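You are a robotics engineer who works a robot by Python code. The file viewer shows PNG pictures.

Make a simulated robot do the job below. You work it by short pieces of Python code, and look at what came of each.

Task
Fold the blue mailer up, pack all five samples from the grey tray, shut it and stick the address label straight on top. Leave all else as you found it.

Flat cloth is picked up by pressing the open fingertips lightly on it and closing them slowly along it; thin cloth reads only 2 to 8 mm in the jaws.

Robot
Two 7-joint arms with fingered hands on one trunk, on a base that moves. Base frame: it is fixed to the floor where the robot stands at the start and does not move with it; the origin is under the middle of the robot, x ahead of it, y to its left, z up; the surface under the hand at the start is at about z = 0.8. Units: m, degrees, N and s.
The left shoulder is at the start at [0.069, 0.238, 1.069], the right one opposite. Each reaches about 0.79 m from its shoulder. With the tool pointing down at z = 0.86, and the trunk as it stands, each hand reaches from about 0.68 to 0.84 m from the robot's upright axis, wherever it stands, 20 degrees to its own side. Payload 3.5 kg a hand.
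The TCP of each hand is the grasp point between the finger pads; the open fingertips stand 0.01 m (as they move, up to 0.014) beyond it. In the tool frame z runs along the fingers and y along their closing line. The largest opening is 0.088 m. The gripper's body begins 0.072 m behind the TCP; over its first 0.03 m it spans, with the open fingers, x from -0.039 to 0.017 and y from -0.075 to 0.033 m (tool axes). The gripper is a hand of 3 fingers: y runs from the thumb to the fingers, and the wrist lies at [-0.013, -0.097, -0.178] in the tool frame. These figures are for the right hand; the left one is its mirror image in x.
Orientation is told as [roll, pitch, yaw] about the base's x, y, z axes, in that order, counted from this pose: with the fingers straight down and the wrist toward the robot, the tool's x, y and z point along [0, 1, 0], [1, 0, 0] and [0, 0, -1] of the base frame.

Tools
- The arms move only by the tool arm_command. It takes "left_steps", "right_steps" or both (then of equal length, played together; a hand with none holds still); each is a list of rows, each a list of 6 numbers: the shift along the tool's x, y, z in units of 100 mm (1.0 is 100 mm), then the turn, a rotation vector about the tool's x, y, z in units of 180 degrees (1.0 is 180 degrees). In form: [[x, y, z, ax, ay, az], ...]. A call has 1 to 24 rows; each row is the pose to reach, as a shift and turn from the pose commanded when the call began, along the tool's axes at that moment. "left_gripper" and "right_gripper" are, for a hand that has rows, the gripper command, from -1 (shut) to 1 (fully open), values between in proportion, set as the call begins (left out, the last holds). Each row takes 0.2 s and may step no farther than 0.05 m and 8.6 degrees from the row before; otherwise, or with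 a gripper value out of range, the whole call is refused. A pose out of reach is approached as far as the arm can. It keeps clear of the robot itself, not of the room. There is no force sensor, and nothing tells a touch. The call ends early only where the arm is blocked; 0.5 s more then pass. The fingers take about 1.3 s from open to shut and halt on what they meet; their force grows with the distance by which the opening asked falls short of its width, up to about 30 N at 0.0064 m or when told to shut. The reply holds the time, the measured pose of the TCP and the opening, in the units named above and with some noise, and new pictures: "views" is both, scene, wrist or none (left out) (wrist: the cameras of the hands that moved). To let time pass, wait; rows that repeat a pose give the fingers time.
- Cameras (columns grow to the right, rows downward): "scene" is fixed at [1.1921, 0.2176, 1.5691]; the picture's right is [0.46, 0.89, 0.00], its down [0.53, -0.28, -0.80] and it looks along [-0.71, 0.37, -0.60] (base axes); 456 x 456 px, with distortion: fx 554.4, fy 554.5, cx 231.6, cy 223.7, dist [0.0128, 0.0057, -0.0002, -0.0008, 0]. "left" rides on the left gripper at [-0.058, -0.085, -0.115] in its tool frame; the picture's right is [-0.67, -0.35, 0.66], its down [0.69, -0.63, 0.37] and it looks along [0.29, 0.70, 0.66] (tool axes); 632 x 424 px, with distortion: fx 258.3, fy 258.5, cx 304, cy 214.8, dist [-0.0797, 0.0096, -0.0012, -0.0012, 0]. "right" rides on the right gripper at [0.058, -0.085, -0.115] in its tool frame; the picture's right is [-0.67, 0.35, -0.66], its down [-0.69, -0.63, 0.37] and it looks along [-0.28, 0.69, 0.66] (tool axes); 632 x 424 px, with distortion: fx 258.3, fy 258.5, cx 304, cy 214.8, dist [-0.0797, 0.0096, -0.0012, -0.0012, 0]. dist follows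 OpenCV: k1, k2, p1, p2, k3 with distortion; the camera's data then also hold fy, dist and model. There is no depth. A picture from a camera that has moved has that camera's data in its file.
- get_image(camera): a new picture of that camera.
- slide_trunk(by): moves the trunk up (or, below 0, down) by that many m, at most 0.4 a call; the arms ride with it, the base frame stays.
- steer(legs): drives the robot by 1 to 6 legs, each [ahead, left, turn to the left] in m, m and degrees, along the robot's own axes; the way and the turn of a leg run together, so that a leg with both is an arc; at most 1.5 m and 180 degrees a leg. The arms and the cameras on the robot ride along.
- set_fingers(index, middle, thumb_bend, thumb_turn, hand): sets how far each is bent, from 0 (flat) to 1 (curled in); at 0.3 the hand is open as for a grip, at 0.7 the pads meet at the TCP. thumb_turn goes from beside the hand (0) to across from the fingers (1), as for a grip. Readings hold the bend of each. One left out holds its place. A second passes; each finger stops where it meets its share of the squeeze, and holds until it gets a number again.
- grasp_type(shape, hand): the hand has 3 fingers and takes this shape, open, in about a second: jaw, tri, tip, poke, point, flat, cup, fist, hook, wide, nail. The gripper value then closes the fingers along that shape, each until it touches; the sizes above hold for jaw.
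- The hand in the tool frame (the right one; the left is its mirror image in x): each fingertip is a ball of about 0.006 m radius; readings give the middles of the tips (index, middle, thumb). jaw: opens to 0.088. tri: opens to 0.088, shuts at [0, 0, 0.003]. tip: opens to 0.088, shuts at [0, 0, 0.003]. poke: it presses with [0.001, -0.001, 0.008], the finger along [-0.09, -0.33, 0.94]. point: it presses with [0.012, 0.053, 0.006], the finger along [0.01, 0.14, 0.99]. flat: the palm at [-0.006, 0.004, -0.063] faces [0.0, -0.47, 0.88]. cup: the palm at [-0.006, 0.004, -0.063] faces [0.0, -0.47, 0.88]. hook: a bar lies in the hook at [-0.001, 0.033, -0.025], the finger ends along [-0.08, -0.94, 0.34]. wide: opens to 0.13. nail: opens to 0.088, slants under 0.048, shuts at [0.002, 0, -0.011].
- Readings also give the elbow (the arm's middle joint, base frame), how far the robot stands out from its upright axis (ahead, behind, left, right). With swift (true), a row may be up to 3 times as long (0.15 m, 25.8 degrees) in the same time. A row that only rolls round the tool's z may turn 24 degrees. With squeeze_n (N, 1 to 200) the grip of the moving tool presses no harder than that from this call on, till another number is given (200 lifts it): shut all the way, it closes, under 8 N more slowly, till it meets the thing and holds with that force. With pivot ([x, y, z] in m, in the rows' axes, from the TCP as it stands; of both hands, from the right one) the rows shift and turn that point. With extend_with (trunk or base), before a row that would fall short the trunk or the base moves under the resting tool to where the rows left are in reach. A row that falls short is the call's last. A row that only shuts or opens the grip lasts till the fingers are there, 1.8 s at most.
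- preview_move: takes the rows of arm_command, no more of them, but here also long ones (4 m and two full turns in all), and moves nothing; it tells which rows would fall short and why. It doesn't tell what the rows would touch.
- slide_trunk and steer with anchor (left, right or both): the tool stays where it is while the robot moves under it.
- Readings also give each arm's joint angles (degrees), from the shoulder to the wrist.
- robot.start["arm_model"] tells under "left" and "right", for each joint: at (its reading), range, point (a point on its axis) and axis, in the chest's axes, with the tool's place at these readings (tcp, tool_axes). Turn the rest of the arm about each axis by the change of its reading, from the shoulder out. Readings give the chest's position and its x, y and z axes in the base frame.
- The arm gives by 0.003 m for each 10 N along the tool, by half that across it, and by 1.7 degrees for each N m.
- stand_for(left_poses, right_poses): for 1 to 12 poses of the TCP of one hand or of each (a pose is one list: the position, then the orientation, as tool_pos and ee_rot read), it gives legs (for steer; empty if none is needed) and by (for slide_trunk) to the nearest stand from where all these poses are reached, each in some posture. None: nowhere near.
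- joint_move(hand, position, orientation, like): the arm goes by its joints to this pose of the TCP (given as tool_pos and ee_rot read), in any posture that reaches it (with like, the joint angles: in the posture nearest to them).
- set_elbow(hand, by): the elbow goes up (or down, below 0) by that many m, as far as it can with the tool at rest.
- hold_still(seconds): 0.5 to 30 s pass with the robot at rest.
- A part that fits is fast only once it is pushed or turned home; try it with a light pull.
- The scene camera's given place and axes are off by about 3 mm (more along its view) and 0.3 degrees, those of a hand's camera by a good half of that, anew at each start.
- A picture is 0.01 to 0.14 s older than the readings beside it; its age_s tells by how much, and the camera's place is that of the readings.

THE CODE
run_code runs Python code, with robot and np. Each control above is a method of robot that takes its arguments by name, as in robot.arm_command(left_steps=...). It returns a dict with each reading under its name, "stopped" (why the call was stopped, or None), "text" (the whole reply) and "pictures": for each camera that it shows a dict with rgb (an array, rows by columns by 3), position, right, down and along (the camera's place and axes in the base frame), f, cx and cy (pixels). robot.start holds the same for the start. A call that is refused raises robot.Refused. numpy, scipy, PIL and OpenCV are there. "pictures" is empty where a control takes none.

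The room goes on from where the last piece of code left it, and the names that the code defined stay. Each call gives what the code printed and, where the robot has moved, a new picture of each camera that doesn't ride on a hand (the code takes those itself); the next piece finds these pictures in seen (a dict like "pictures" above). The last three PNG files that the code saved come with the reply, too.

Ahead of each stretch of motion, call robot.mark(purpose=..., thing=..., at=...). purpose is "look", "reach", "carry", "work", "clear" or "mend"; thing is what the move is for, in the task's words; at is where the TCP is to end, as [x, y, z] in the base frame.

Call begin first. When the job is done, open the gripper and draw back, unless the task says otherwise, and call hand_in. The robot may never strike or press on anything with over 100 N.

Request:
begin()

```text
The code runs in /workdir/runs/start0.
time: 0.0
left_tool_pos: [0.2985, 0.4105, 1.0952]
left_ee_rot: [-0.2, 0.0, 0.0]
left_grip_width: 0.0876
left_shape: jaw
left_bend: [0.3, 0.3, 0.3, 0.97]
left_fingertips: [[-0.0054, 0.0494, 0.0015], [0.0092, 0.0502, 0.0022], [0.0001, -0.0502, 0.001]]
left_joint angles: [-49.8, 80.6, 106.9, 129.2, 142.8, -107.7, 61.4]
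left_elbow: [-0.0127, 0.5265, 1.1127]
right_tool_pos: [0.4657, 0.052, 1.0462]
right_ee_rot: [-0.1, 0.0, 0.0]
right_grip_width: 0.0878
right_shape: jaw
right_bend: [0.3, 0.3, 0.3, 0.97]
right_fingertips: [[0.0059, 0.049, 0.0026], [-0.009, 0.0496, 0.0028], [0.0004, -0.0499, 0.0011]]
right_joint angles: [129.6, 38.0, -77.2, 106.2, 117.5, -110.1, 132.4]
right_elbow: [0.3681, -0.2509, 1.233]
trunk travel left (down, up): [-0.15, 0.305]
robot x, y, heading: [0.0003, -0.0007, -0.1]
stands out: [0.529, 0.234, 0.601, 0.312]
chest position: [0.0456, 0.0018, 1.0663]
chest axes: [[0.9697, -0.0004, -0.2444], [0.0, 1.0, -0.0017], [0.2444, 0.0016, 0.9697]]
at 0 s; pictures: scene
```

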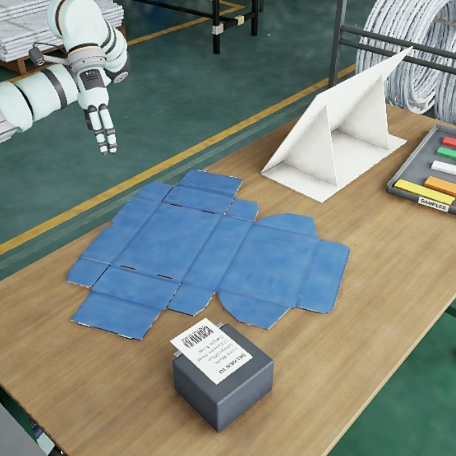

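```python
from PIL import Image
import cv2, json
print(robot.start.keys())
print(robot.start['text'])
print(robot.start['arm_model'])
def save(img,name,s=1):
    im=Image.fromarray(np.asarray(img).astype(np.uint8))
    if s!=1: im=im.resize((int(im.width*s),int(im.height*s)),Image.LANCZOS)
    im.save(name)
P={}
for c in ['scene','left','right']:
    r=robot.get_image(camera=c)
    P[c]=r['pictures'][c]
    print({k:v for k,v in P[c].items() if k!='rgb'})
save(P['scene']['rgb'],'s.png',3)
save(P['left']['rgb'],'l.png',2)
save(P['right']['rgb'],'r.png',2)
```

```text
dict_keys(['stopped', 'text', 'time', 'left_tool_pos', 'left_ee_rot', 'left_grip_width', 'left_shape', 'left_bend', 'left_fingertips', 'left_joint angles', 'left_elbow', 'right_tool_pos', 'right_ee_rot', 'right_grip_width', 'right_shape', 'right_bend', 'right_fingertips', 'right_joint angles', 'right_elbow', 'trunk travel left (down, up)', 'robot x, y, heading', 'stands out', 'chest position', 'chest axes', 'pictures', 'arm_model'])
time: 0.0
left_tool_pos: [0.2985, 0.4105, 1.0952]
left_ee_rot: [-0.2, 0.0, 0.0]
left_grip_width: 0.0876
left_shape: jaw
left_bend: [0.3, 0.3, 0.3, 0.97]
left_fingertips: [[-0.0054, 0.0494, 0.0015], [0.0092, 0.0502, 0.0022], [0.0001, -0.0502, 0.001]]
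left_joint angles: [-49.8, 80.6, 106.9, 129.2, 142.8, -107.7, 61.4]
left_elbow: [-0.0127, 0.5265, 1.1127]
right_tool_pos: [0.4657, 0.052, 1.0462]
right_ee_rot: [-0.1, 0.0, 0.0]
right_grip_width: 0.0878
right_shape: jaw
right_bend: [0.3, 0.3, 0.3, 0.97]
right_fingertips: [[0.0059, 0.049, 0.0026], [-0.009, 0.0496, 0.0028], [0.0004, -0.0499, 0.0011]]
right_joint angles: [129.6, 38.0, -77.2, 106.2, 117.5, -110.1, 132.4]
right_elbow: [0.3681, -0.2509, 1.233]
trunk travel left (down, up): [-0.15, 0.305]
robot x, y, heading: [0.0003, -0.0007, -0.1]
stands out: [0.529, 0.234, 0.601, 0.312]
chest position: [0.0456, 0.0018, 1.0663]
chest axes: [[0.9697, -0.0004, -0.2444], [0.0, 1.0, -0.0017], [0.2444, 0.0016, 0.9697]]
{'left': {'at': [-49.77, 80.64, 106.92, 129.17, 142.8, -107.72, 61.4], 'range': [[-66.0, 170.0], [-23.0, 147.0], [-147.0, 147.0], [2.0, 144.0], [-164.0, 164.0], [-164.0, 164.0], [-172.0, 172.0]], 'point': [[0.0368, 0.1712, 0.0009], [0.0216, 0.2365, 0.0078], [-0.0093, 0.3214, 0.0068], [-0.0679, 0.5247, 0.0296], [-0.0145, 0.5073, 0.1074], [0.0972, 0.4188, 0.2395], [0.1401, 0.4189, 0.2051]], 'axis': [[0.0012, -0.9549, -0.2971], [0.6477, 0.2271, -0.7273], [0.3416, -0.9398, 0.0108], [0.8179, 0.2916, -0.4961], [-0.5748, 0.4554, -0.6799], [-0.866, -0.4138, -0.2806], [-0.7798, -0.0013, 0.6261]], 'slides': [False, False, False, False, False, False, False], 'tcp': [0.2348, 0.4064, 0.091], 'tool_axes': [[0.0001, 1.0, 0.0023], [0.9693, -0.0007, 0.246], [0.246, 0.0022, -0.9693]]}, 'right': {'at': [129.62, 37.98, -77.19, 106.19, 117.47, -110.05, 132.36], 'range': [[-66.0, 170.0], [-23.0, 147.0], [-147.0, 147.0], [2.0, 144.0], [-164.0, 164.0], [-164.0, 164.0], [-172.0, 172.0]], 'point': [[0.037, -0.1748, 0.0004], [0.0523, -0.2326, 0.0315], [0.1172, -0.2474, 0.0926], [0.2722, -0.2534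, 0.2382], [0.2857, -0.1592, 0.2499], [0.27, 0.0339, 0.2332], [0.3129, 0.034, 0.1988]], 'axis': [[-0.0004, -0.9558, 0.294], [0.6398, -0.2262, -0.7345], [0.7184, -0.1638, 0.6761], [-0.6844, 0.0076, 0.729], [-0.0807, 0.993, -0.0861], [0.7898, 0.5841, 0.1874], [0.7801, 0.0022, -0.6256]], 'slides': [False, False, False, False, False, False, False], 'tcp': [0.4077, 0.047, 0.0847], 'tool_axes': [[-0.0013, 1.0, 0.0019], [0.9691, 0.0008, 0.2466], [0.2466, 0.0021, -0.9691]]}}
{'position': array([1.1921, 0.2176, 1.5691]), 'right': array([0.4603, 0.8878, 0.    ]), 'down': array([ 0.5326, -0.2761, -0.8001]), 'along': array([-0.7103,  0.3683, -0.5999]), 'f': 554.4, 'cx': 231.6, 'cy': 223.7, 'fy': 554.5, 'dist': array([ 0.0128,  0.0057, -0.0002, -0.0008,  0.    ]), 'model': 'radial', 'age_s': 0.045}
{'position': array([0.214 , 0.3513, 1.2102]), 'right': array([-0.3498, -0.6694, -0.6553]), 'down': array([-0.6286,  0.6864, -0.3656]), 'along': array([ 0.6947,  0.2841, -0.6609]), 'f': 258.3, 'cx': 304.0, 'cy': 214.8, 'fy': 258.5, 'dist': array([-0.0797,  0.0096, -0.0012, -0.0012,  0.    ]), 'model': 'radial', 'age_s': 0.024}
{'position': array([0.3814, 0.1077, 1.1626]), 'right': array([ 0.3503, -0.6686,  0.656 ]), 'down': array([-0.628 , -0.6873, -0.3651]), 'along': array([ 0.695 , -0.2841, -0.6606]), 'f': 258.3, 'cx': 304.0, 'cy': 214.8, 'fy': 258.5, 'dist': array([-0.0797,  0.0096, -0.0012, -0.0012,  0.    ]), 'model': 'radial', 'age_s': 0.031}
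at 0 s; pictures: s.png, l.png, r.png
```

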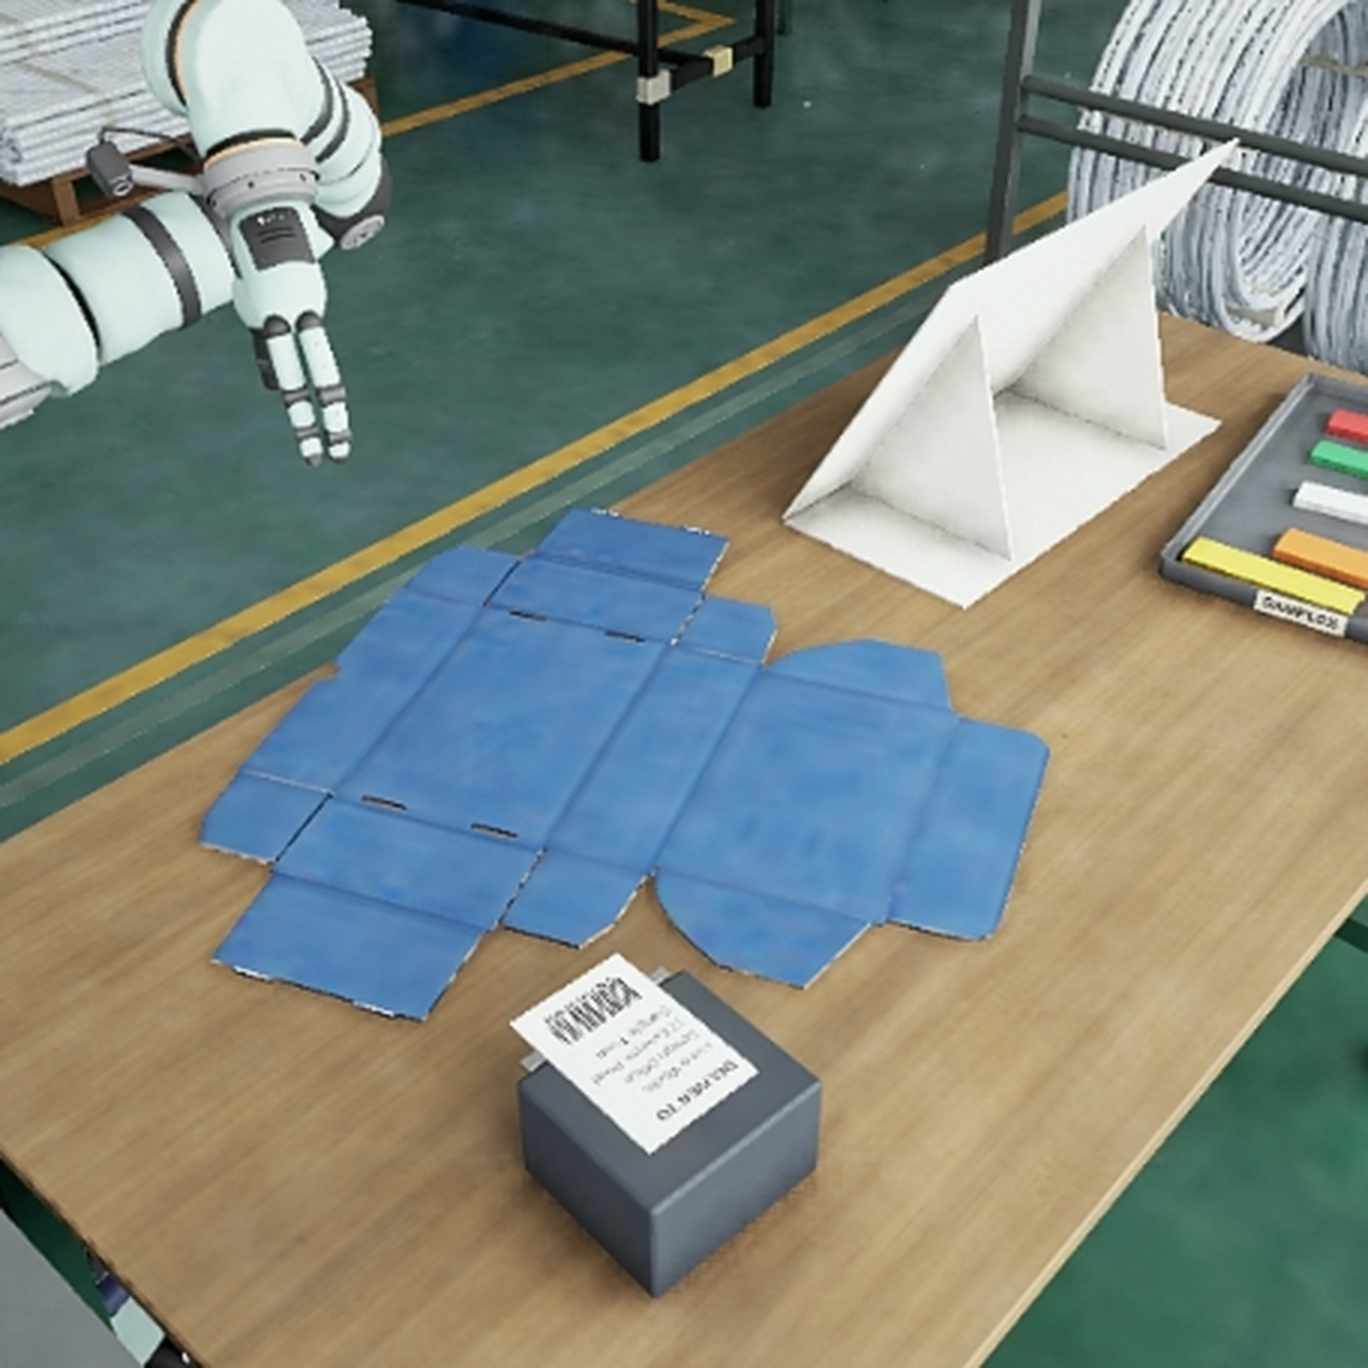

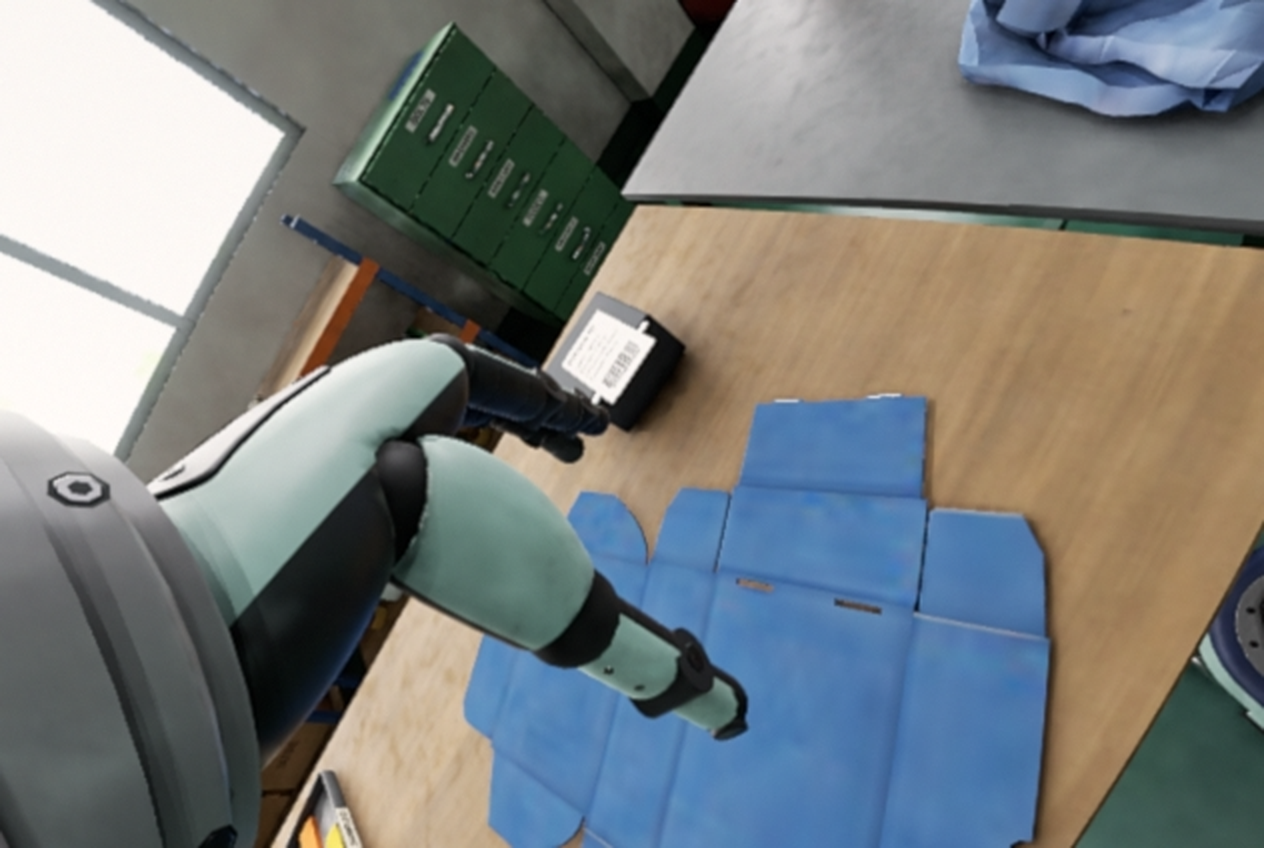

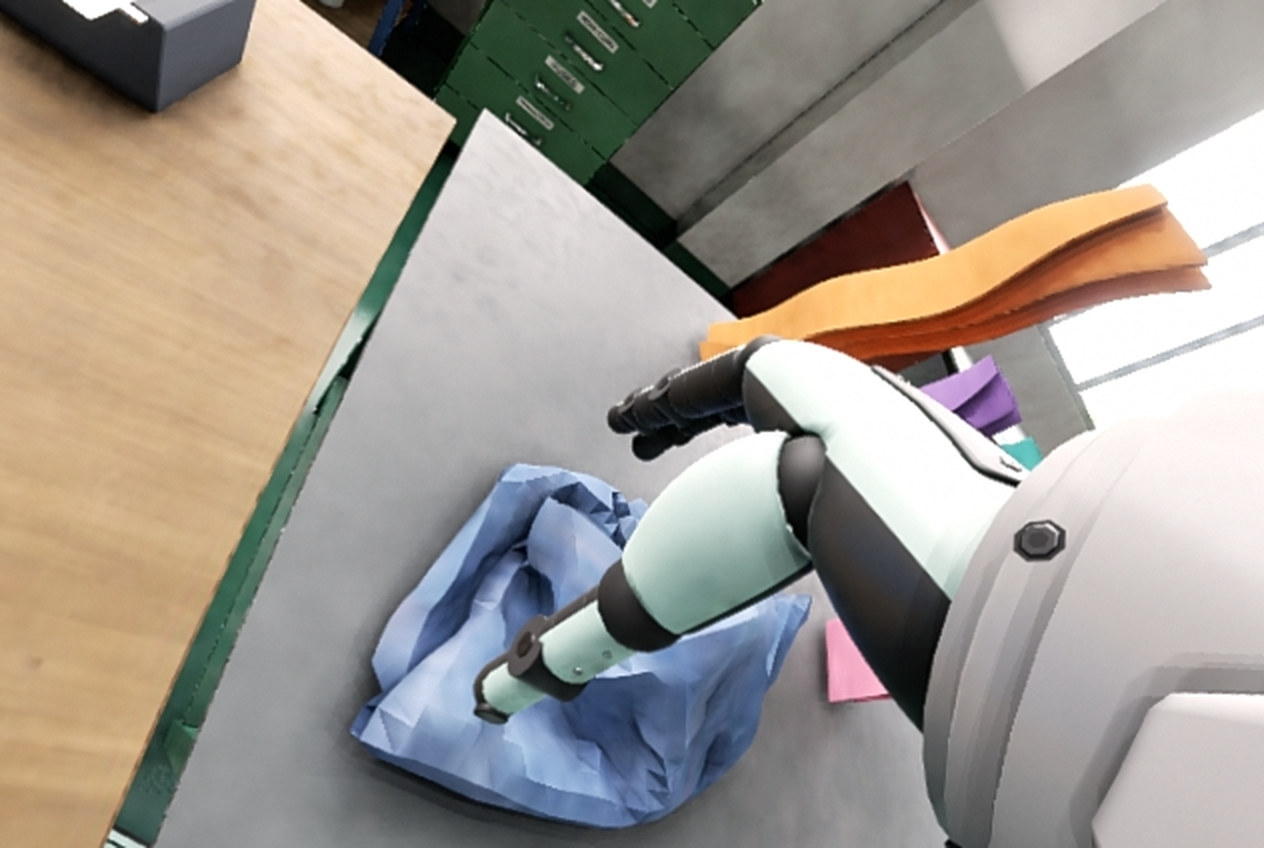

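```python
from scipy.spatial.transform import Rotation as Rot
def grab(c,n=6):
    ims=[]
    for i in range(n):
        p=robot.get_image(camera=c)['pictures'][c]; ims.append(p['rgb'].astype(np.float32))
    p=dict(p); p['rgb']=np.mean(ims,0).round().astype(np.uint8); return p
def Kof(p): return np.array([[p['f'],0,p['cx']],[0,p.get('fy',p['f']),p['cy']],[0,0,1.]])
def Rof(p):
    R=np.array([p['right'],p['down'],p['along']],float)
    u,s,vt=np.linalg.svd(R); return u@vt
def ray(p,uv):
    n=cv2.undistortPointsIter(np.array(uv,float).reshape(-1,1,2),Kof(p),np.array(p['dist'],float),None,None,(3,50,1e-9)).reshape(-1,2)
    d=np.c_[n,np.ones(len(n))]@Rof(p)
    return d/np.linalg.norm(d,axis=1,keepdims=True)
def onz(p,uv,z):
    d=ray(p,uv); o=np.array(p['position']); t=(z-o[2])/d[:,2]
    r=o+d*t[:,None]
    return r[0] if np.ndim(uv)==1 else r
def proj(p,X):
    X=np.array(X,float).reshape(-1,3)
    Xc=(X-np.array(p['position']))@Rof(p).T
    uv,_=cv2.projectPoints(Xc,np.zeros(3),np.zeros(3),Kof(p),np.array(p['dist'],float))
    return uv.reshape(-1,2)
def tri(obs):
    A=np.zeros((3,3));b=np.zeros(3)
    for p,uv in obs:
        d=ray(p,uv)[0];M=np.eye(3)-np.outer(d,d);A+=M;b+=M@np.array(p['position'])
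    X=np.linalg.solve(A,b)
    return X,[np.round(proj(p,X)[0]-uv,1) for p,uv in obs]
def crop(p,box,name,s=6,grid=10,pts=None):
    x0,y0,x1,y1=box
    im=np.asarray(p['rgb'])[y0:y1,x0:x1]
    im=cv2.resize(im,None,fx=s,fy=s,interpolation=cv2.INTER_CUBIC).copy()
    if grid:
        for x in range((x0//grid+1)*grid,x1,grid):
            X=int((x-x0+.5)*s); cv2.line(im,(X,0),(X,8),(255,255,0),1); 
            if x%(2*grid)==0: cv2.putText(im,str(x),(X-12,20),0,.4,(255,255,0),1)
        for y in range((y0//grid+1)*grid,y1,grid):
            Y=int((y-y0+.5)*s); cv2.line(im,(0,Y),(8,Y),(255,255,0),1)
            if y%(2*grid)==0: cv2.putText(im,str(y),(10,Y+4),0,.4,(255,255,0),1)
    if pts is not None:
        for u,v in pts: cv2.circle(im,(int((u-x0+.5)*s),int((v-y0+.5)*s)),3,(255,0,0),-1)
    Image.fromarray(im).save(name)
def ortho(p,z,xr,yr,res=0.0005,name=None,grid=0.05):
    # top view: picture up = +x, picture left = +y
    xs=np.arange(xr[1],xr[0],-res); ys=np.arange(yr[1],yr[0],-res)
    X,Y=np.meshgrid(xs,ys,indexing='ij')
    pts=np.c_[X.ravel(),Y.ravel(),np.full(X.size,z)]
    Xc=(pts-np.array(p['position']))@Rof(p).T
    xn=Xc[:,0]/Xc[:,2]; yn=Xc[:,1]/Xc[:,2]; r2=xn*xn+yn*yn
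    k1,k2,p1,p2,k3=p['dist']; rad=1+k1*r2+k2*r2*r2
    xd=xn*rad+2*p1*xn*yn+p2*(r2+2*xn*xn); yd=yn*rad+p1*(r2+2*yn*yn)+2*p2*xn*yn
    u=xd*p['f']+p['cx']; v=yd*p['fy']+p['cy']; bad=(Xc[:,2]<0.01)|(r2>4); u[bad]=-10
    im=cv2.remap(np.asarray(p['rgb']),u.reshape(X.shape).astype(np.float32),v.reshape(X.shape).astype(np.float32),cv2.INTER_CUBIC)
    if name:
        o=im.copy()
        if grid:
            for x in np.arange(np.ceil(xr[0]/grid)*grid,xr[1],grid):
                r=int(round((xr[1]-x)/res)); cv2.line(o,(0,r),(12,r),(255,255,0),1); cv2.putText(o,'%.2f'%x,(14,r+4),0,.45,(255,255,0),1)
                for y in np.arange(np.ceil(yr[0]/grid)*grid,yr[1],grid):
                    c=int(round((yr[1]-y)/res)); cv2.drawMarker(o,(c,r),(255,0,0),0,7,1)
            for y in np.arange(np.ceil(yr[0]/grid)*grid,yr[1],grid):
                c=int(round((yr[1]-y)/res)); cv2.line(o,(c,0),(c,12),(255,255,0),1); cv2.putText(o,'%.2f'%y,(c-16,26),0,.45,(255,255,0),1)
        Image.fromarray(o).save(name)
    return im
S0=grab('scene',10); L0=grab('left',10); R0=grab('right',6)
crop(S0,(55,160,275,350),'a.png',6)
crop(L0,(220,130,560,424),'b.png',4)
```

```text
at 0 s; pictures: a.png, b.png
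```

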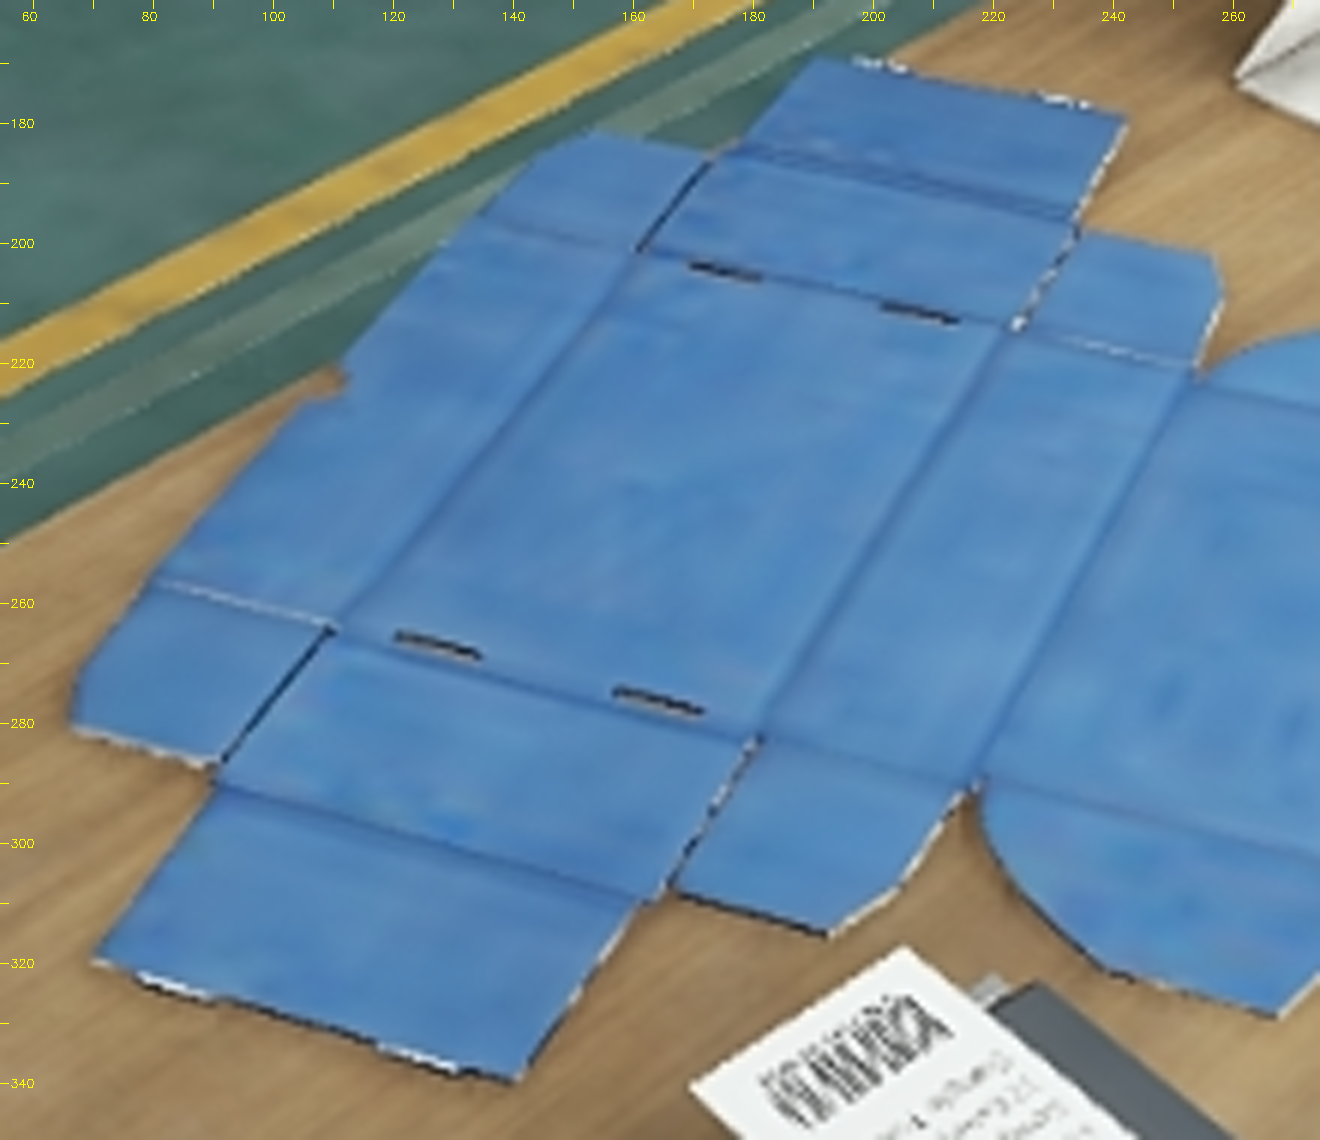

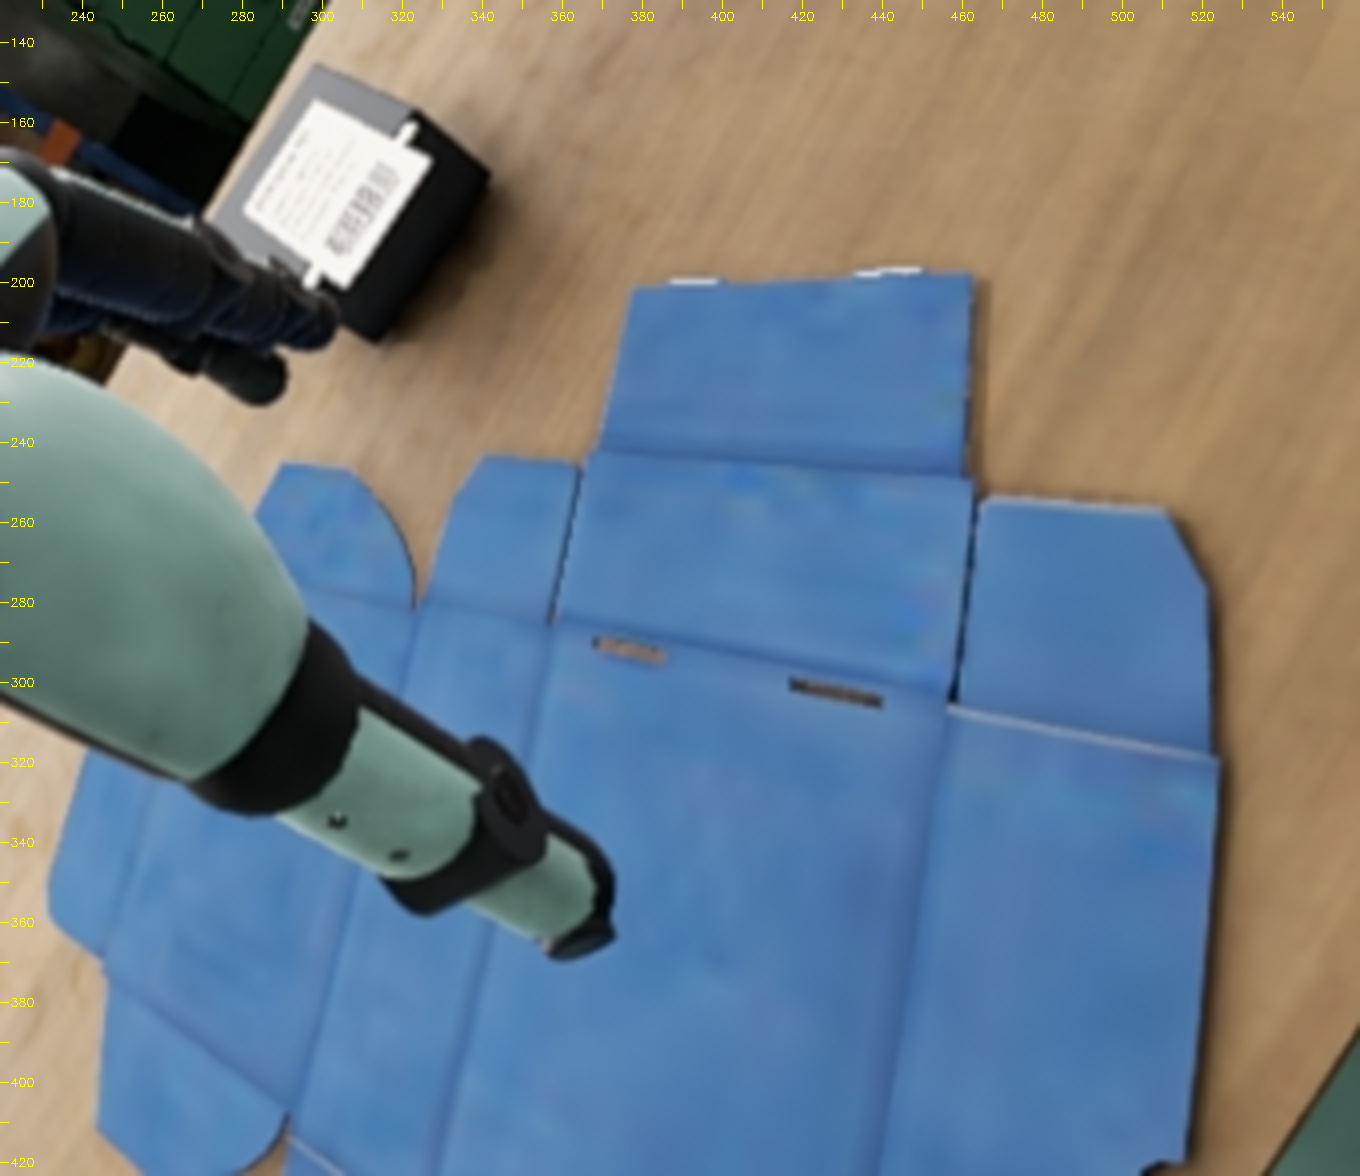

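```python
def cs(x,y,box,s): return np.array([box[0]+x/s-.5,box[1]+y/s-.5])
pairs={'slot1':((437,645),(836,693)),'slot2':((658,700),(630,650)),'in1':((93,961),(972,273)),'in2':((517,1078),(633,289)),
'ear1':((215,765),(982,499)),'earh_o':((152,579),(1219,757)),'earh_i':((333,625),(948,707)),'bear':((828,935),(484,457)),'lidf':((1280,1016),(282,463)),'lab1':((690,1086),(432,158)),'lab2':((906,946),(347,288))}
for k,(a,b) in pairs.items():
    X,e=tri([(S0,cs(*a,(55,160),6)),(L0,cs(*b,(220,130),4))]); print(k,X.round(4),e)
```

```text
slot1 [0.3227 0.4228 0.8064] [array([-0.9,  0.4]), array([-1.2,  0.7])]
slot2 [0.3842 0.4799 0.806 ] [array([-0.9,  0.5]), array([-1.1,  0.7])]
in1 [0.4128 0.2807 0.8047] [array([-0.9,  0.1]), array([-0.9,  0.6])]
in2 [0.5194 0.3807 0.8052] [array([-1. ,  0.4]), array([-0.8,  0.6])]
ear1 [0.3448 0.3387 0.8054] [array([-0.8,  0.2]), array([-1. ,  0.6])]
earh_o [0.2418 0.3442 0.8064] [array([-1.3,  0.3]), array([-2.3,  1.1])]
earh_i [0.297  0.3946 0.8074] [array([-0.6,  0.2]), array([-0.8,  0.5])]
bear [0.5079 0.4885 0.8038] [array([-0.4,  0.3]), array([-0.4,  0.3])]
lidf [0.603  0.5968 0.8041] [array([-0.6,  0.5]), array([-0.5,  0.3])]
lab1 [0.6076 0.4049 0.8775] [array([-1.3,  0.7]), array([-1. ,  0.7])]
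lab2 [0.5876 0.4789 0.8767] [array([-1.2,  0.8]), array([-1. ,  0.6])]
at 0 s; pictures: none, as the robot has not moved
```

```python
ortho(S0,0.805,(0.0,0.85),(0.15,1.15),0.0008,'a.png')
ortho(L0,0.805,(0.1,0.75),(0.15,0.85),0.0006,'b.png')
```

```text
at 0 s; pictures: a.png, b.png
```

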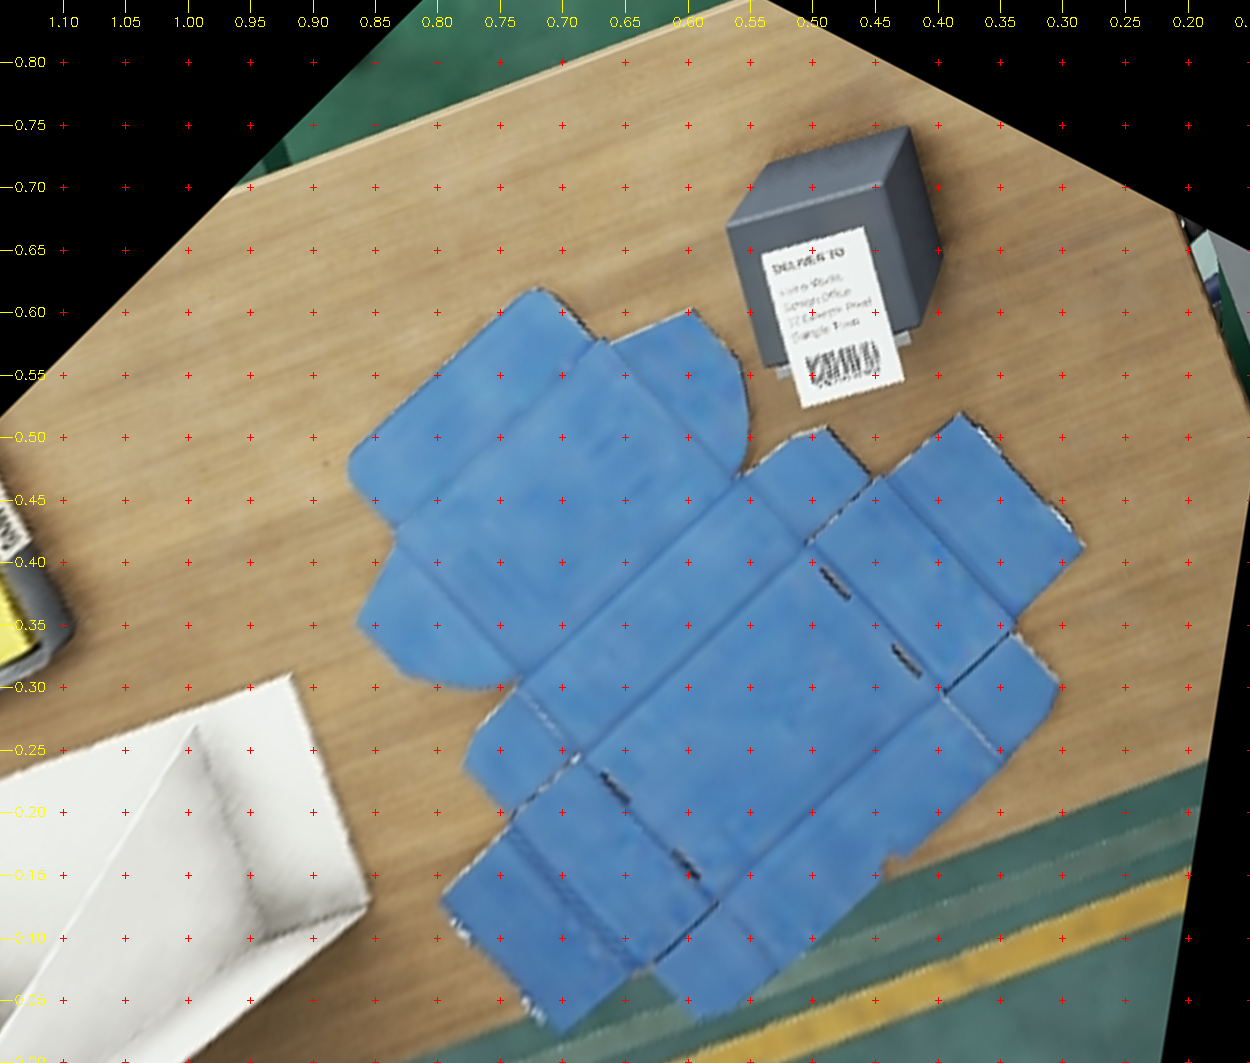

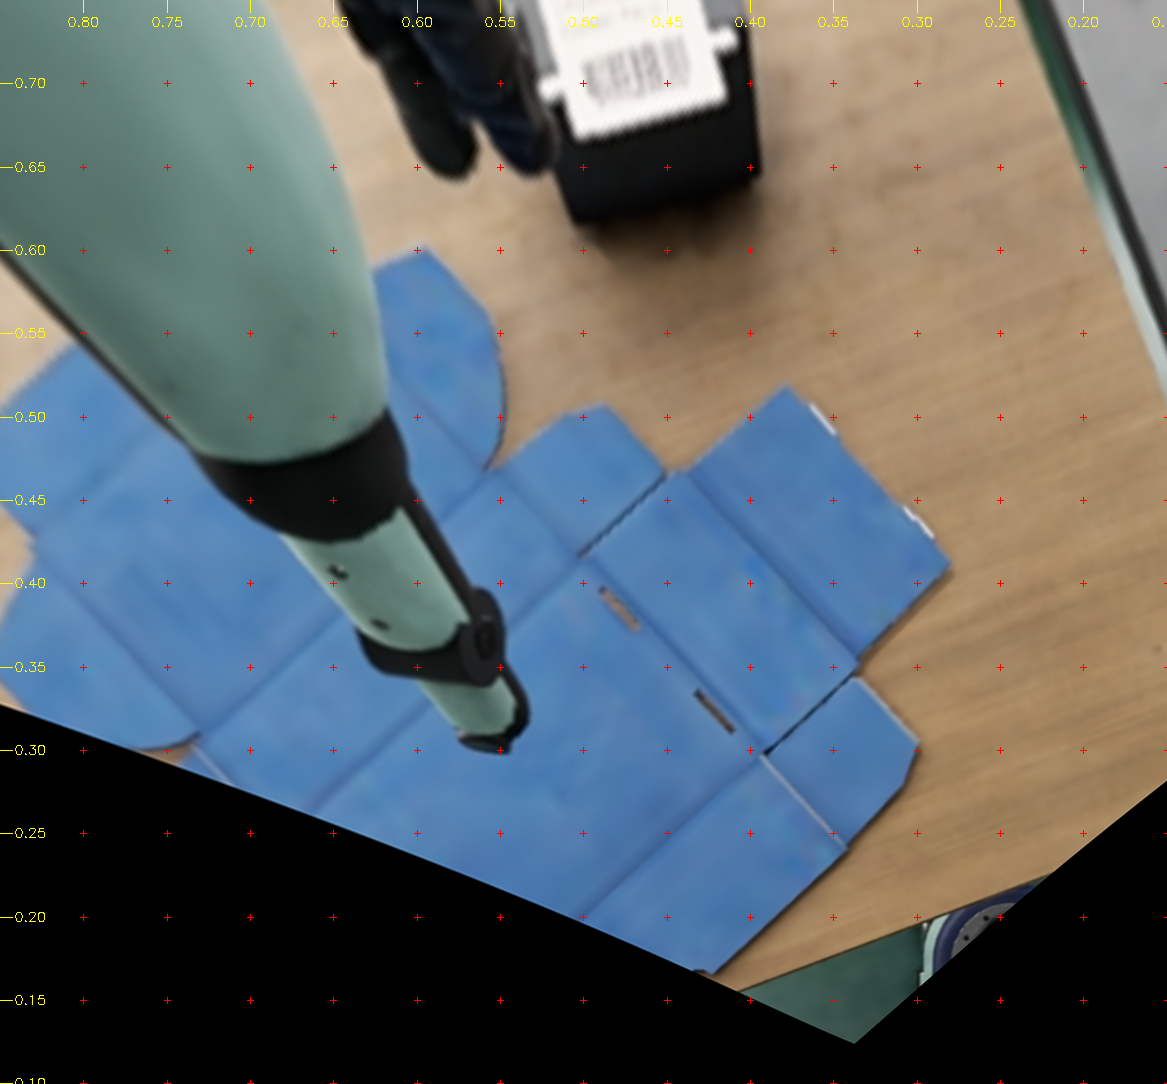

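```python
AM=robot.start['arm_model']
RT0=np.array([[0,1,0],[1,0,0],[0,0,-1.]]).T
def rpy2R(e): return Rot.from_euler('xyz',e,degrees=True).as_matrix()@RT0
def R2rpy(R): return Rot.from_matrix(R@RT0.T).as_euler('xyz',degrees=True)
def rv(axis,ang):
    a=np.array(axis,float);a/=np.linalg.norm(a)
    K=np.array([[0,-a[2],a[1]],[a[2],0,-a[0]],[-a[1],a[0],0]]);t=np.radians(ang)
    return np.eye(3)+np.sin(t)*K+(1-np.cos(t))*K@K
def orthon(R):
    u,s,vt=np.linalg.svd(R);return u@vt
def fk(h,q):
    m=AM[h];R=np.eye(3);t=np.zeros(3);pts=[];axs=[]
    for i in range(7):
        p=np.array(m['point'][i]);a=np.array(m['axis'][i])
        pts.append(R@p+t);axs.append(R@a)
        Ri=rv(a,q[i]-m['at'][i]); t=t+R@(p-Ri@p); R=R@Ri
    return R@np.array(m['tcp'])+t, R@orthon(np.array(m['tool_axes']).T), np.array(pts),np.array(axs)
def ik(h,p,R,q0,it=60):
    q=np.array(q0,float);rg=np.array(AM[h]['range'])
    for k in range(it):
        P_,R_,pts,axs=fk(h,q)
        e=np.r_[p-P_,0.3*Rot.from_matrix(R@R_.T).as_rotvec()]
        if np.linalg.norm(e)<3e-4: return q,True
        J=np.r_[np.cross(axs,P_-pts).T,0.3*axs.T]
        free=np.ones(7,bool)
        for _ in range(3):
            Jf=J*free; dq=np.degrees(Jf.T@np.linalg.solve(Jf@Jf.T+4e-4*np.eye(6),e))
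            b=((q+dq<rg[:,0]+2)|(q+dq>rg[:,1]-2))&free
            if not b.any():break
            free&=~b
        dq*=min(1,25/max(1e-9,np.abs(dq).max())); q=np.clip(q+dq,rg[:,0]+2,rg[:,1]-2)
    return q,False
st=robot.start
Cp=np.array(st['chest position']);CR=orthon(np.array(st['chest axes']).T)
for h in ['left','right']:
    p,R,pts,_=fk(h,st[h+'_joint angles']); print(h,(Cp+CR@p).round(3),R2rpy(CR@R).round(1)); print((Cp+pts@CR.T).round(3))
rng=np.random.default_rng(0)
def sols(h,p,R,n=12,Cp=Cp,CR=CR):
    rg=np.array(AM[h]['range']);out=[]
    for i in range(n):
        q,ok=ik(h,CR.T@(np.array(p)-Cp),CR.T@R,rng.uniform(rg[:,0],rg[:,1]))
        if ok: out.append(q)
    return out
for x in [0.35,0.45,0.55,0.65,0.75]:
    s=sols('right',[x,-0.12,0.86],rpy2R([0,0,0]))
    print(x,len(s))
    for q in s[:4]: print('   ',q.round(),(Cp+CR@fk('right',q)[2][3]).round(2))
print(robot.stand_for(left_poses=[[0.27,0.54,0.82,0,0,43]],right_poses=[[0.3,0.42,0.82,0,0,43]]))
```

```text
left [0.295 0.408 1.096] [ 0.  -0.1 -0. ]
[[ 0.082  0.173  1.058]
 [ 0.068  0.238  1.068]
 [ 0.038  0.323  1.075]
 [-0.013  0.527  1.111]
 [ 0.058  0.509  1.173]
 [ 0.198  0.421  1.274]
 [ 0.232  0.421  1.23 ]]
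right [0.462 0.048 1.049] [ 0.  -0.1 -0. ]
[[ 0.082 -0.173  1.058]
 [ 0.104 -0.231  1.084]
 [ 0.182 -0.246  1.128]
 [ 0.368 -0.251  1.231]
 [ 0.384 -0.157  1.239]
 [ 0.365  0.036  1.226]
 [ 0.398  0.036  1.182]]
0.35 0
0.45 4
    [  58.   45.  -40.  136.   89. -141.  127.] [ 0.32 -0.39  0.92]
    [  50.   34.  -31.  135.   93. -157.  127.] [ 0.3  -0.36  0.87]
    [  35.  -17.   -6.  134.   41. -156.   64.] [ 0.2  -0.13  0.8 ]
    [ 35. -17.  -6. 134.  88. 154. 111.] [ 0.2  -0.13  0.8 ]
0.55 2
    [ 131.   51. -127.  115.   73.  -54.  121.] [ 0.35 -0.33  1.22]
    [  78.   54.  -59.  115.   78. -103.  107.] [ 0.35 -0.4   1.02]
0.65 2
    [ 131.   40. -135.   88. -109.   35. -102.] [ 0.37 -0.27  1.21]
    [ 62.  13.  -9.  87. 148. 117. 165.] [ 0.34 -0.25  0.88]
0.75 6
    [ 85.  -6.  41.  49.  -5. -85.  23.] [ 0.37 -0.14  0.97]
    [ 112.   32. -115.   49.  -94.   47. -145.] [ 0.4  -0.25  1.12]
    [ 80.   7.   7.  48.  25. -90.  39.] [ 0.38 -0.19  0.96]
    [ 113.   32. -116.   49.  111.  -47.   59.] [ 0.4  -0.25  1.12]
{'stopped': None, 'text': 'legs: [[0.0, 0.0, 30.0]]\nby: -0.1', 'legs': [[0.0, 0.0, 30.0]], 'by': -0.1, 'pictures': {}}
at 0 s; pictures: scene
```

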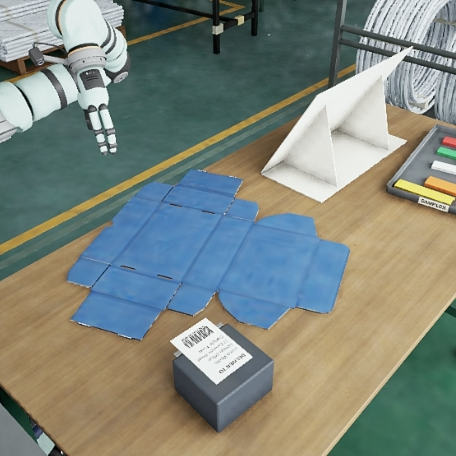

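```python
def projn(p,pts):
    Xc=(pts-np.array(p['position']))@Rof(p).T
    xn=Xc[:,0]/Xc[:,2]; yn=Xc[:,1]/Xc[:,2]; r2=xn*xn+yn*yn
    k1,k2,p1,p2,k3=p['dist']; rad=1+k1*r2+k2*r2*r2
    xd=xn*rad+2*p1*xn*yn+p2*(r2+2*xn*xn); yd=yn*rad+p1*(r2+2*yn*yn)+2*p2*xn*yn
    u=xd*p['f']+p['cx']; v=yd*p['fy']+p['cy']; bad=(Xc[:,2]<0.01)|(r2>4); u[bad]=-1000
    return u,v
class Fr:
    def __init__(s,o,yaw): s.o=np.array(o,float); s.yaw=yaw; s.R=rv([0,0,1],yaw)
    def w(s,p): return s.o+np.array(p,float)@s.R.T
    def l(s,P): return (np.array(P,float)-s.o)@s.R
def orthoF(p,F,h,ur,vr,res=0.0005,name=None,grid=0.02,gain=None):
    xs=np.arange(ur[1],ur[0],-res); ys=np.arange(vr[1],vr[0],-res)
    X,Y=np.meshgrid(xs,ys,indexing='ij')
    u,v=projn(p,F.w(np.c_[X.ravel(),Y.ravel(),np.full(X.size,h)]))
    im=cv2.remap(np.asarray(p['rgb']),u.reshape(X.shape).astype(np.float32),v.reshape(X.shape).astype(np.float32),cv2.INTER_CUBIC)
    if name:
        o=im.copy()
        if grid:
            for x in np.arange(np.ceil(ur[0]/grid)*grid,ur[1],grid):
                r=int(round((ur[1]-x)/res)); cv2.line(o,(0,r),(12,r),(255,255,0),1); cv2.putText(o,'%d'%round(x*1000),(14,r+4),0,.4,(255,255,0),1)
                for y in np.arange(np.ceil(vr[0]/grid)*grid,vr[1],grid):
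                    c=int(round((vr[1]-y)/res)); cv2.drawMarker(o,(c,r),(255,0,0),0,3,1)
            for y in np.arange(np.ceil(vr[0]/grid)*grid,vr[1],grid):
                c=int(round((vr[1]-y)/res)); cv2.line(o,(c,0),(c,12),(255,255,0),1); cv2.putText(o,'%d'%round(y*1000),(c-14,26),0,.35,(255,255,0),1)
        Image.fromarray(o).save(name)
    return im
B=Fr([0.271,0.540,0.805],43.2)
orthoF(S0,B,0,(-0.2,0.42),(-0.32,0.32),0.0005,'a.png')
orthoF(L0,B,0,(-0.2,0.42),(-0.32,0.32),0.0005,'b.png')
```

```text
at 0 s; pictures: a.png, b.png
```

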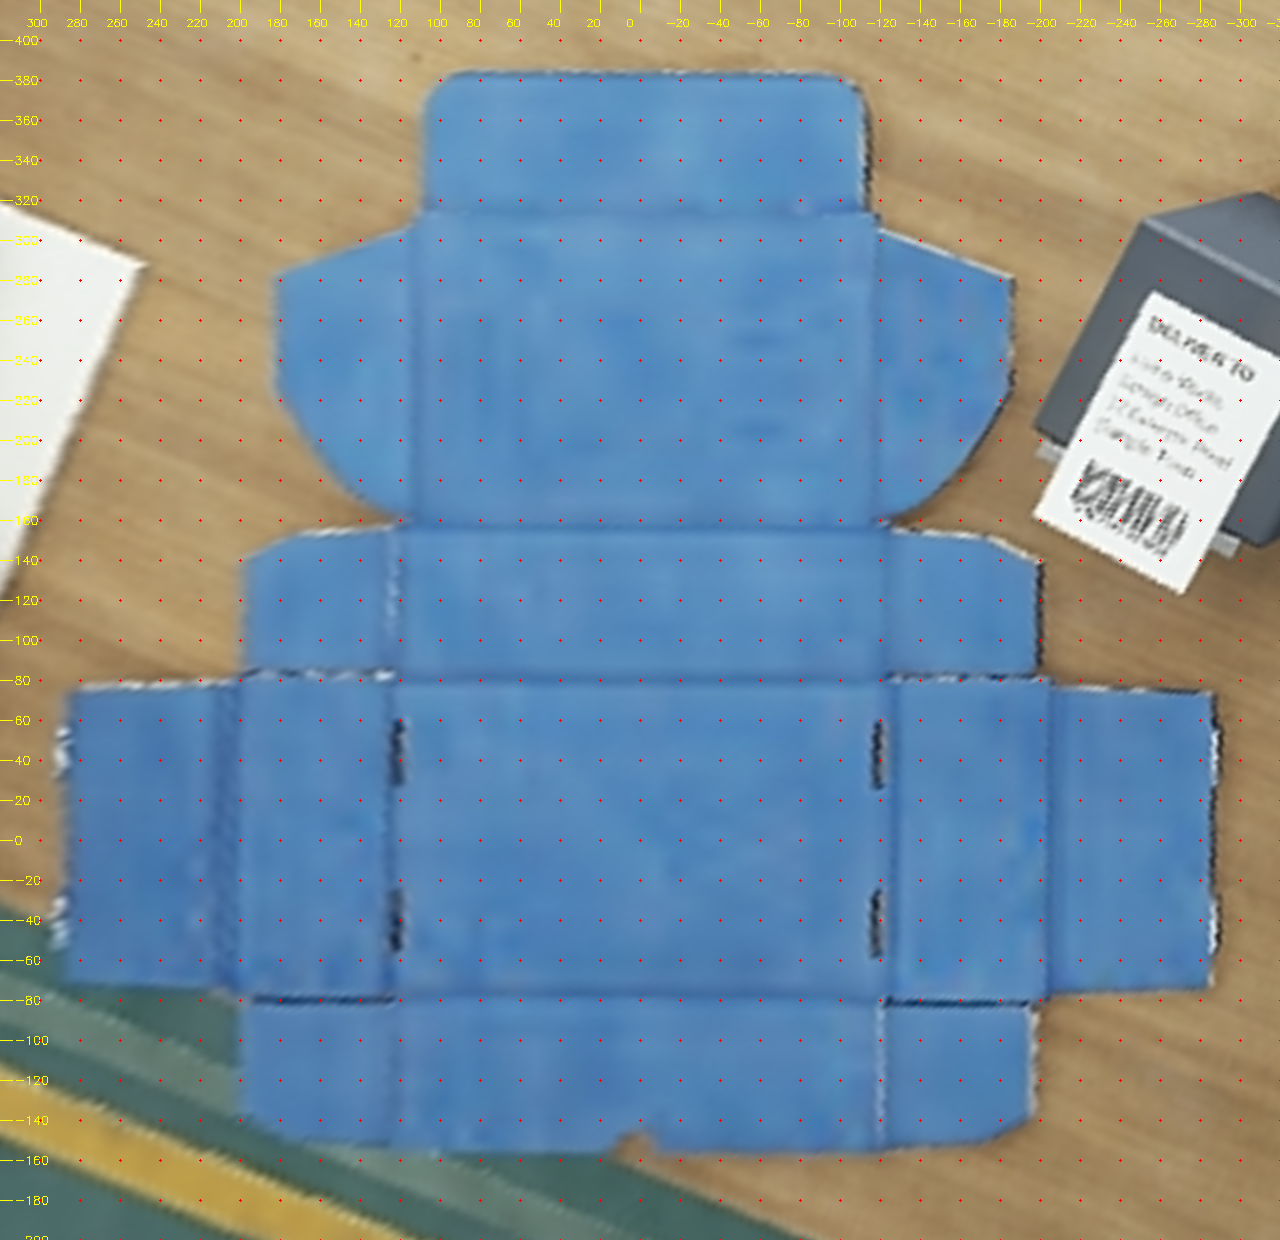

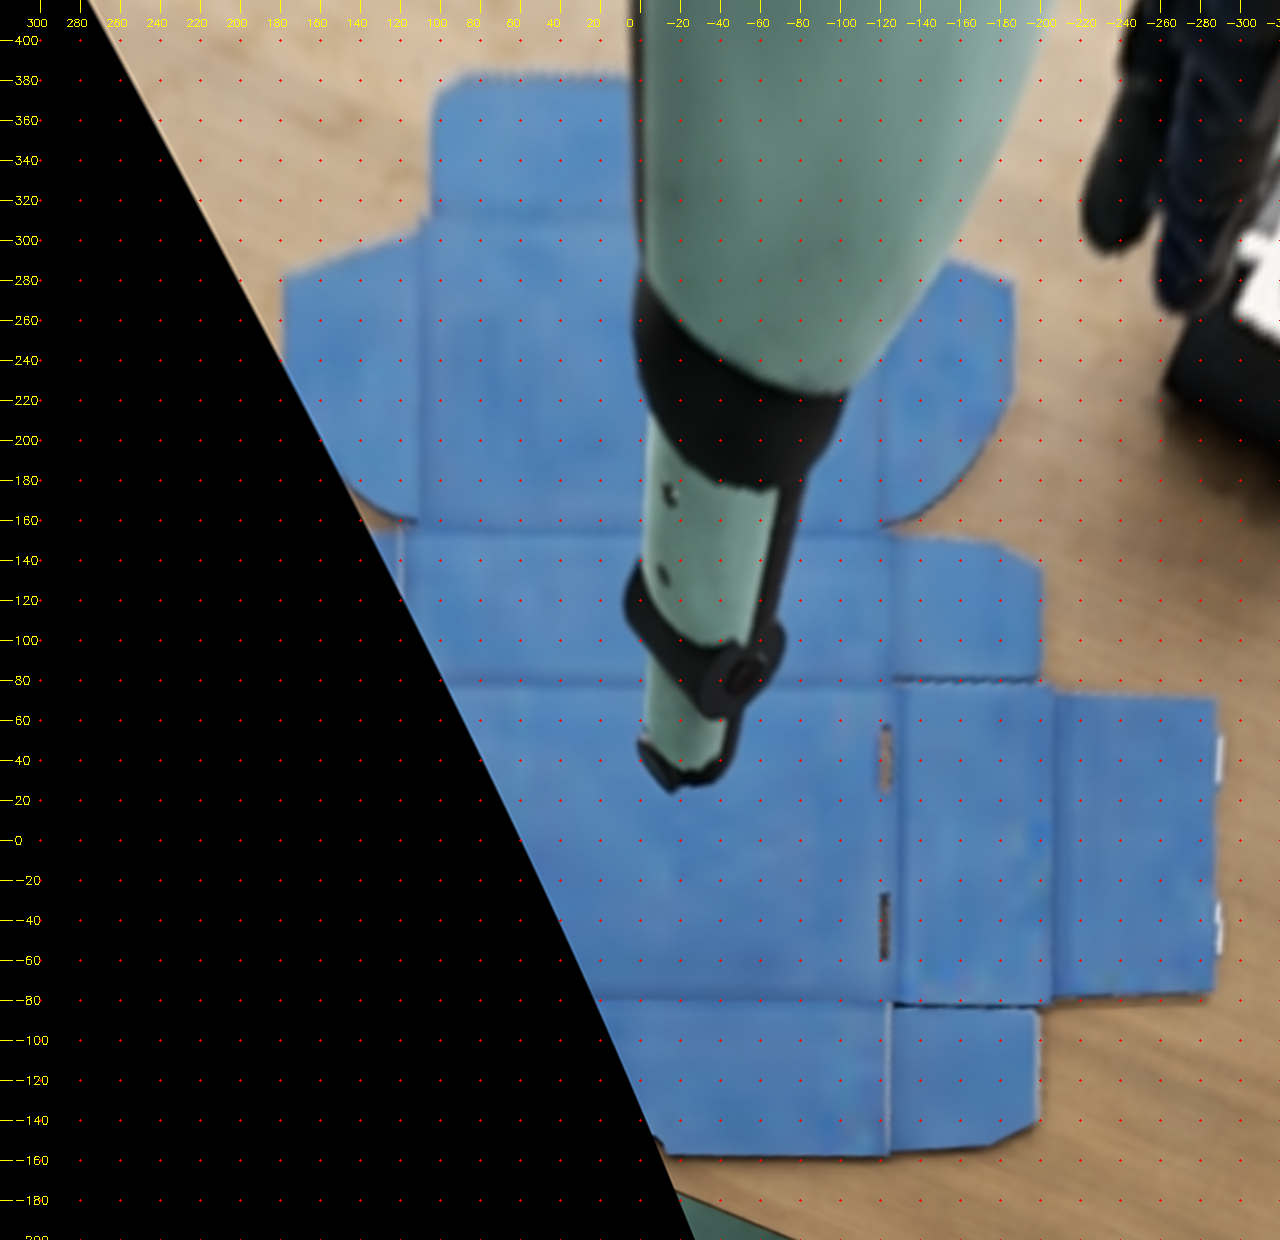

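```python
import time
crop(R0,(220,150,420,380),'a.png',5,grid=0)
crop(S0,(20,0,150,165),'b.png',7,grid=10)
crop(S0,(250,30,456,230),'c.png',6,grid=10)
print(onz(L0,[618,290],0.1))
```

```text
[0.21054453 0.07693751 0.1       ]
at 0 s; pictures: a.png, b.png, c.png
```

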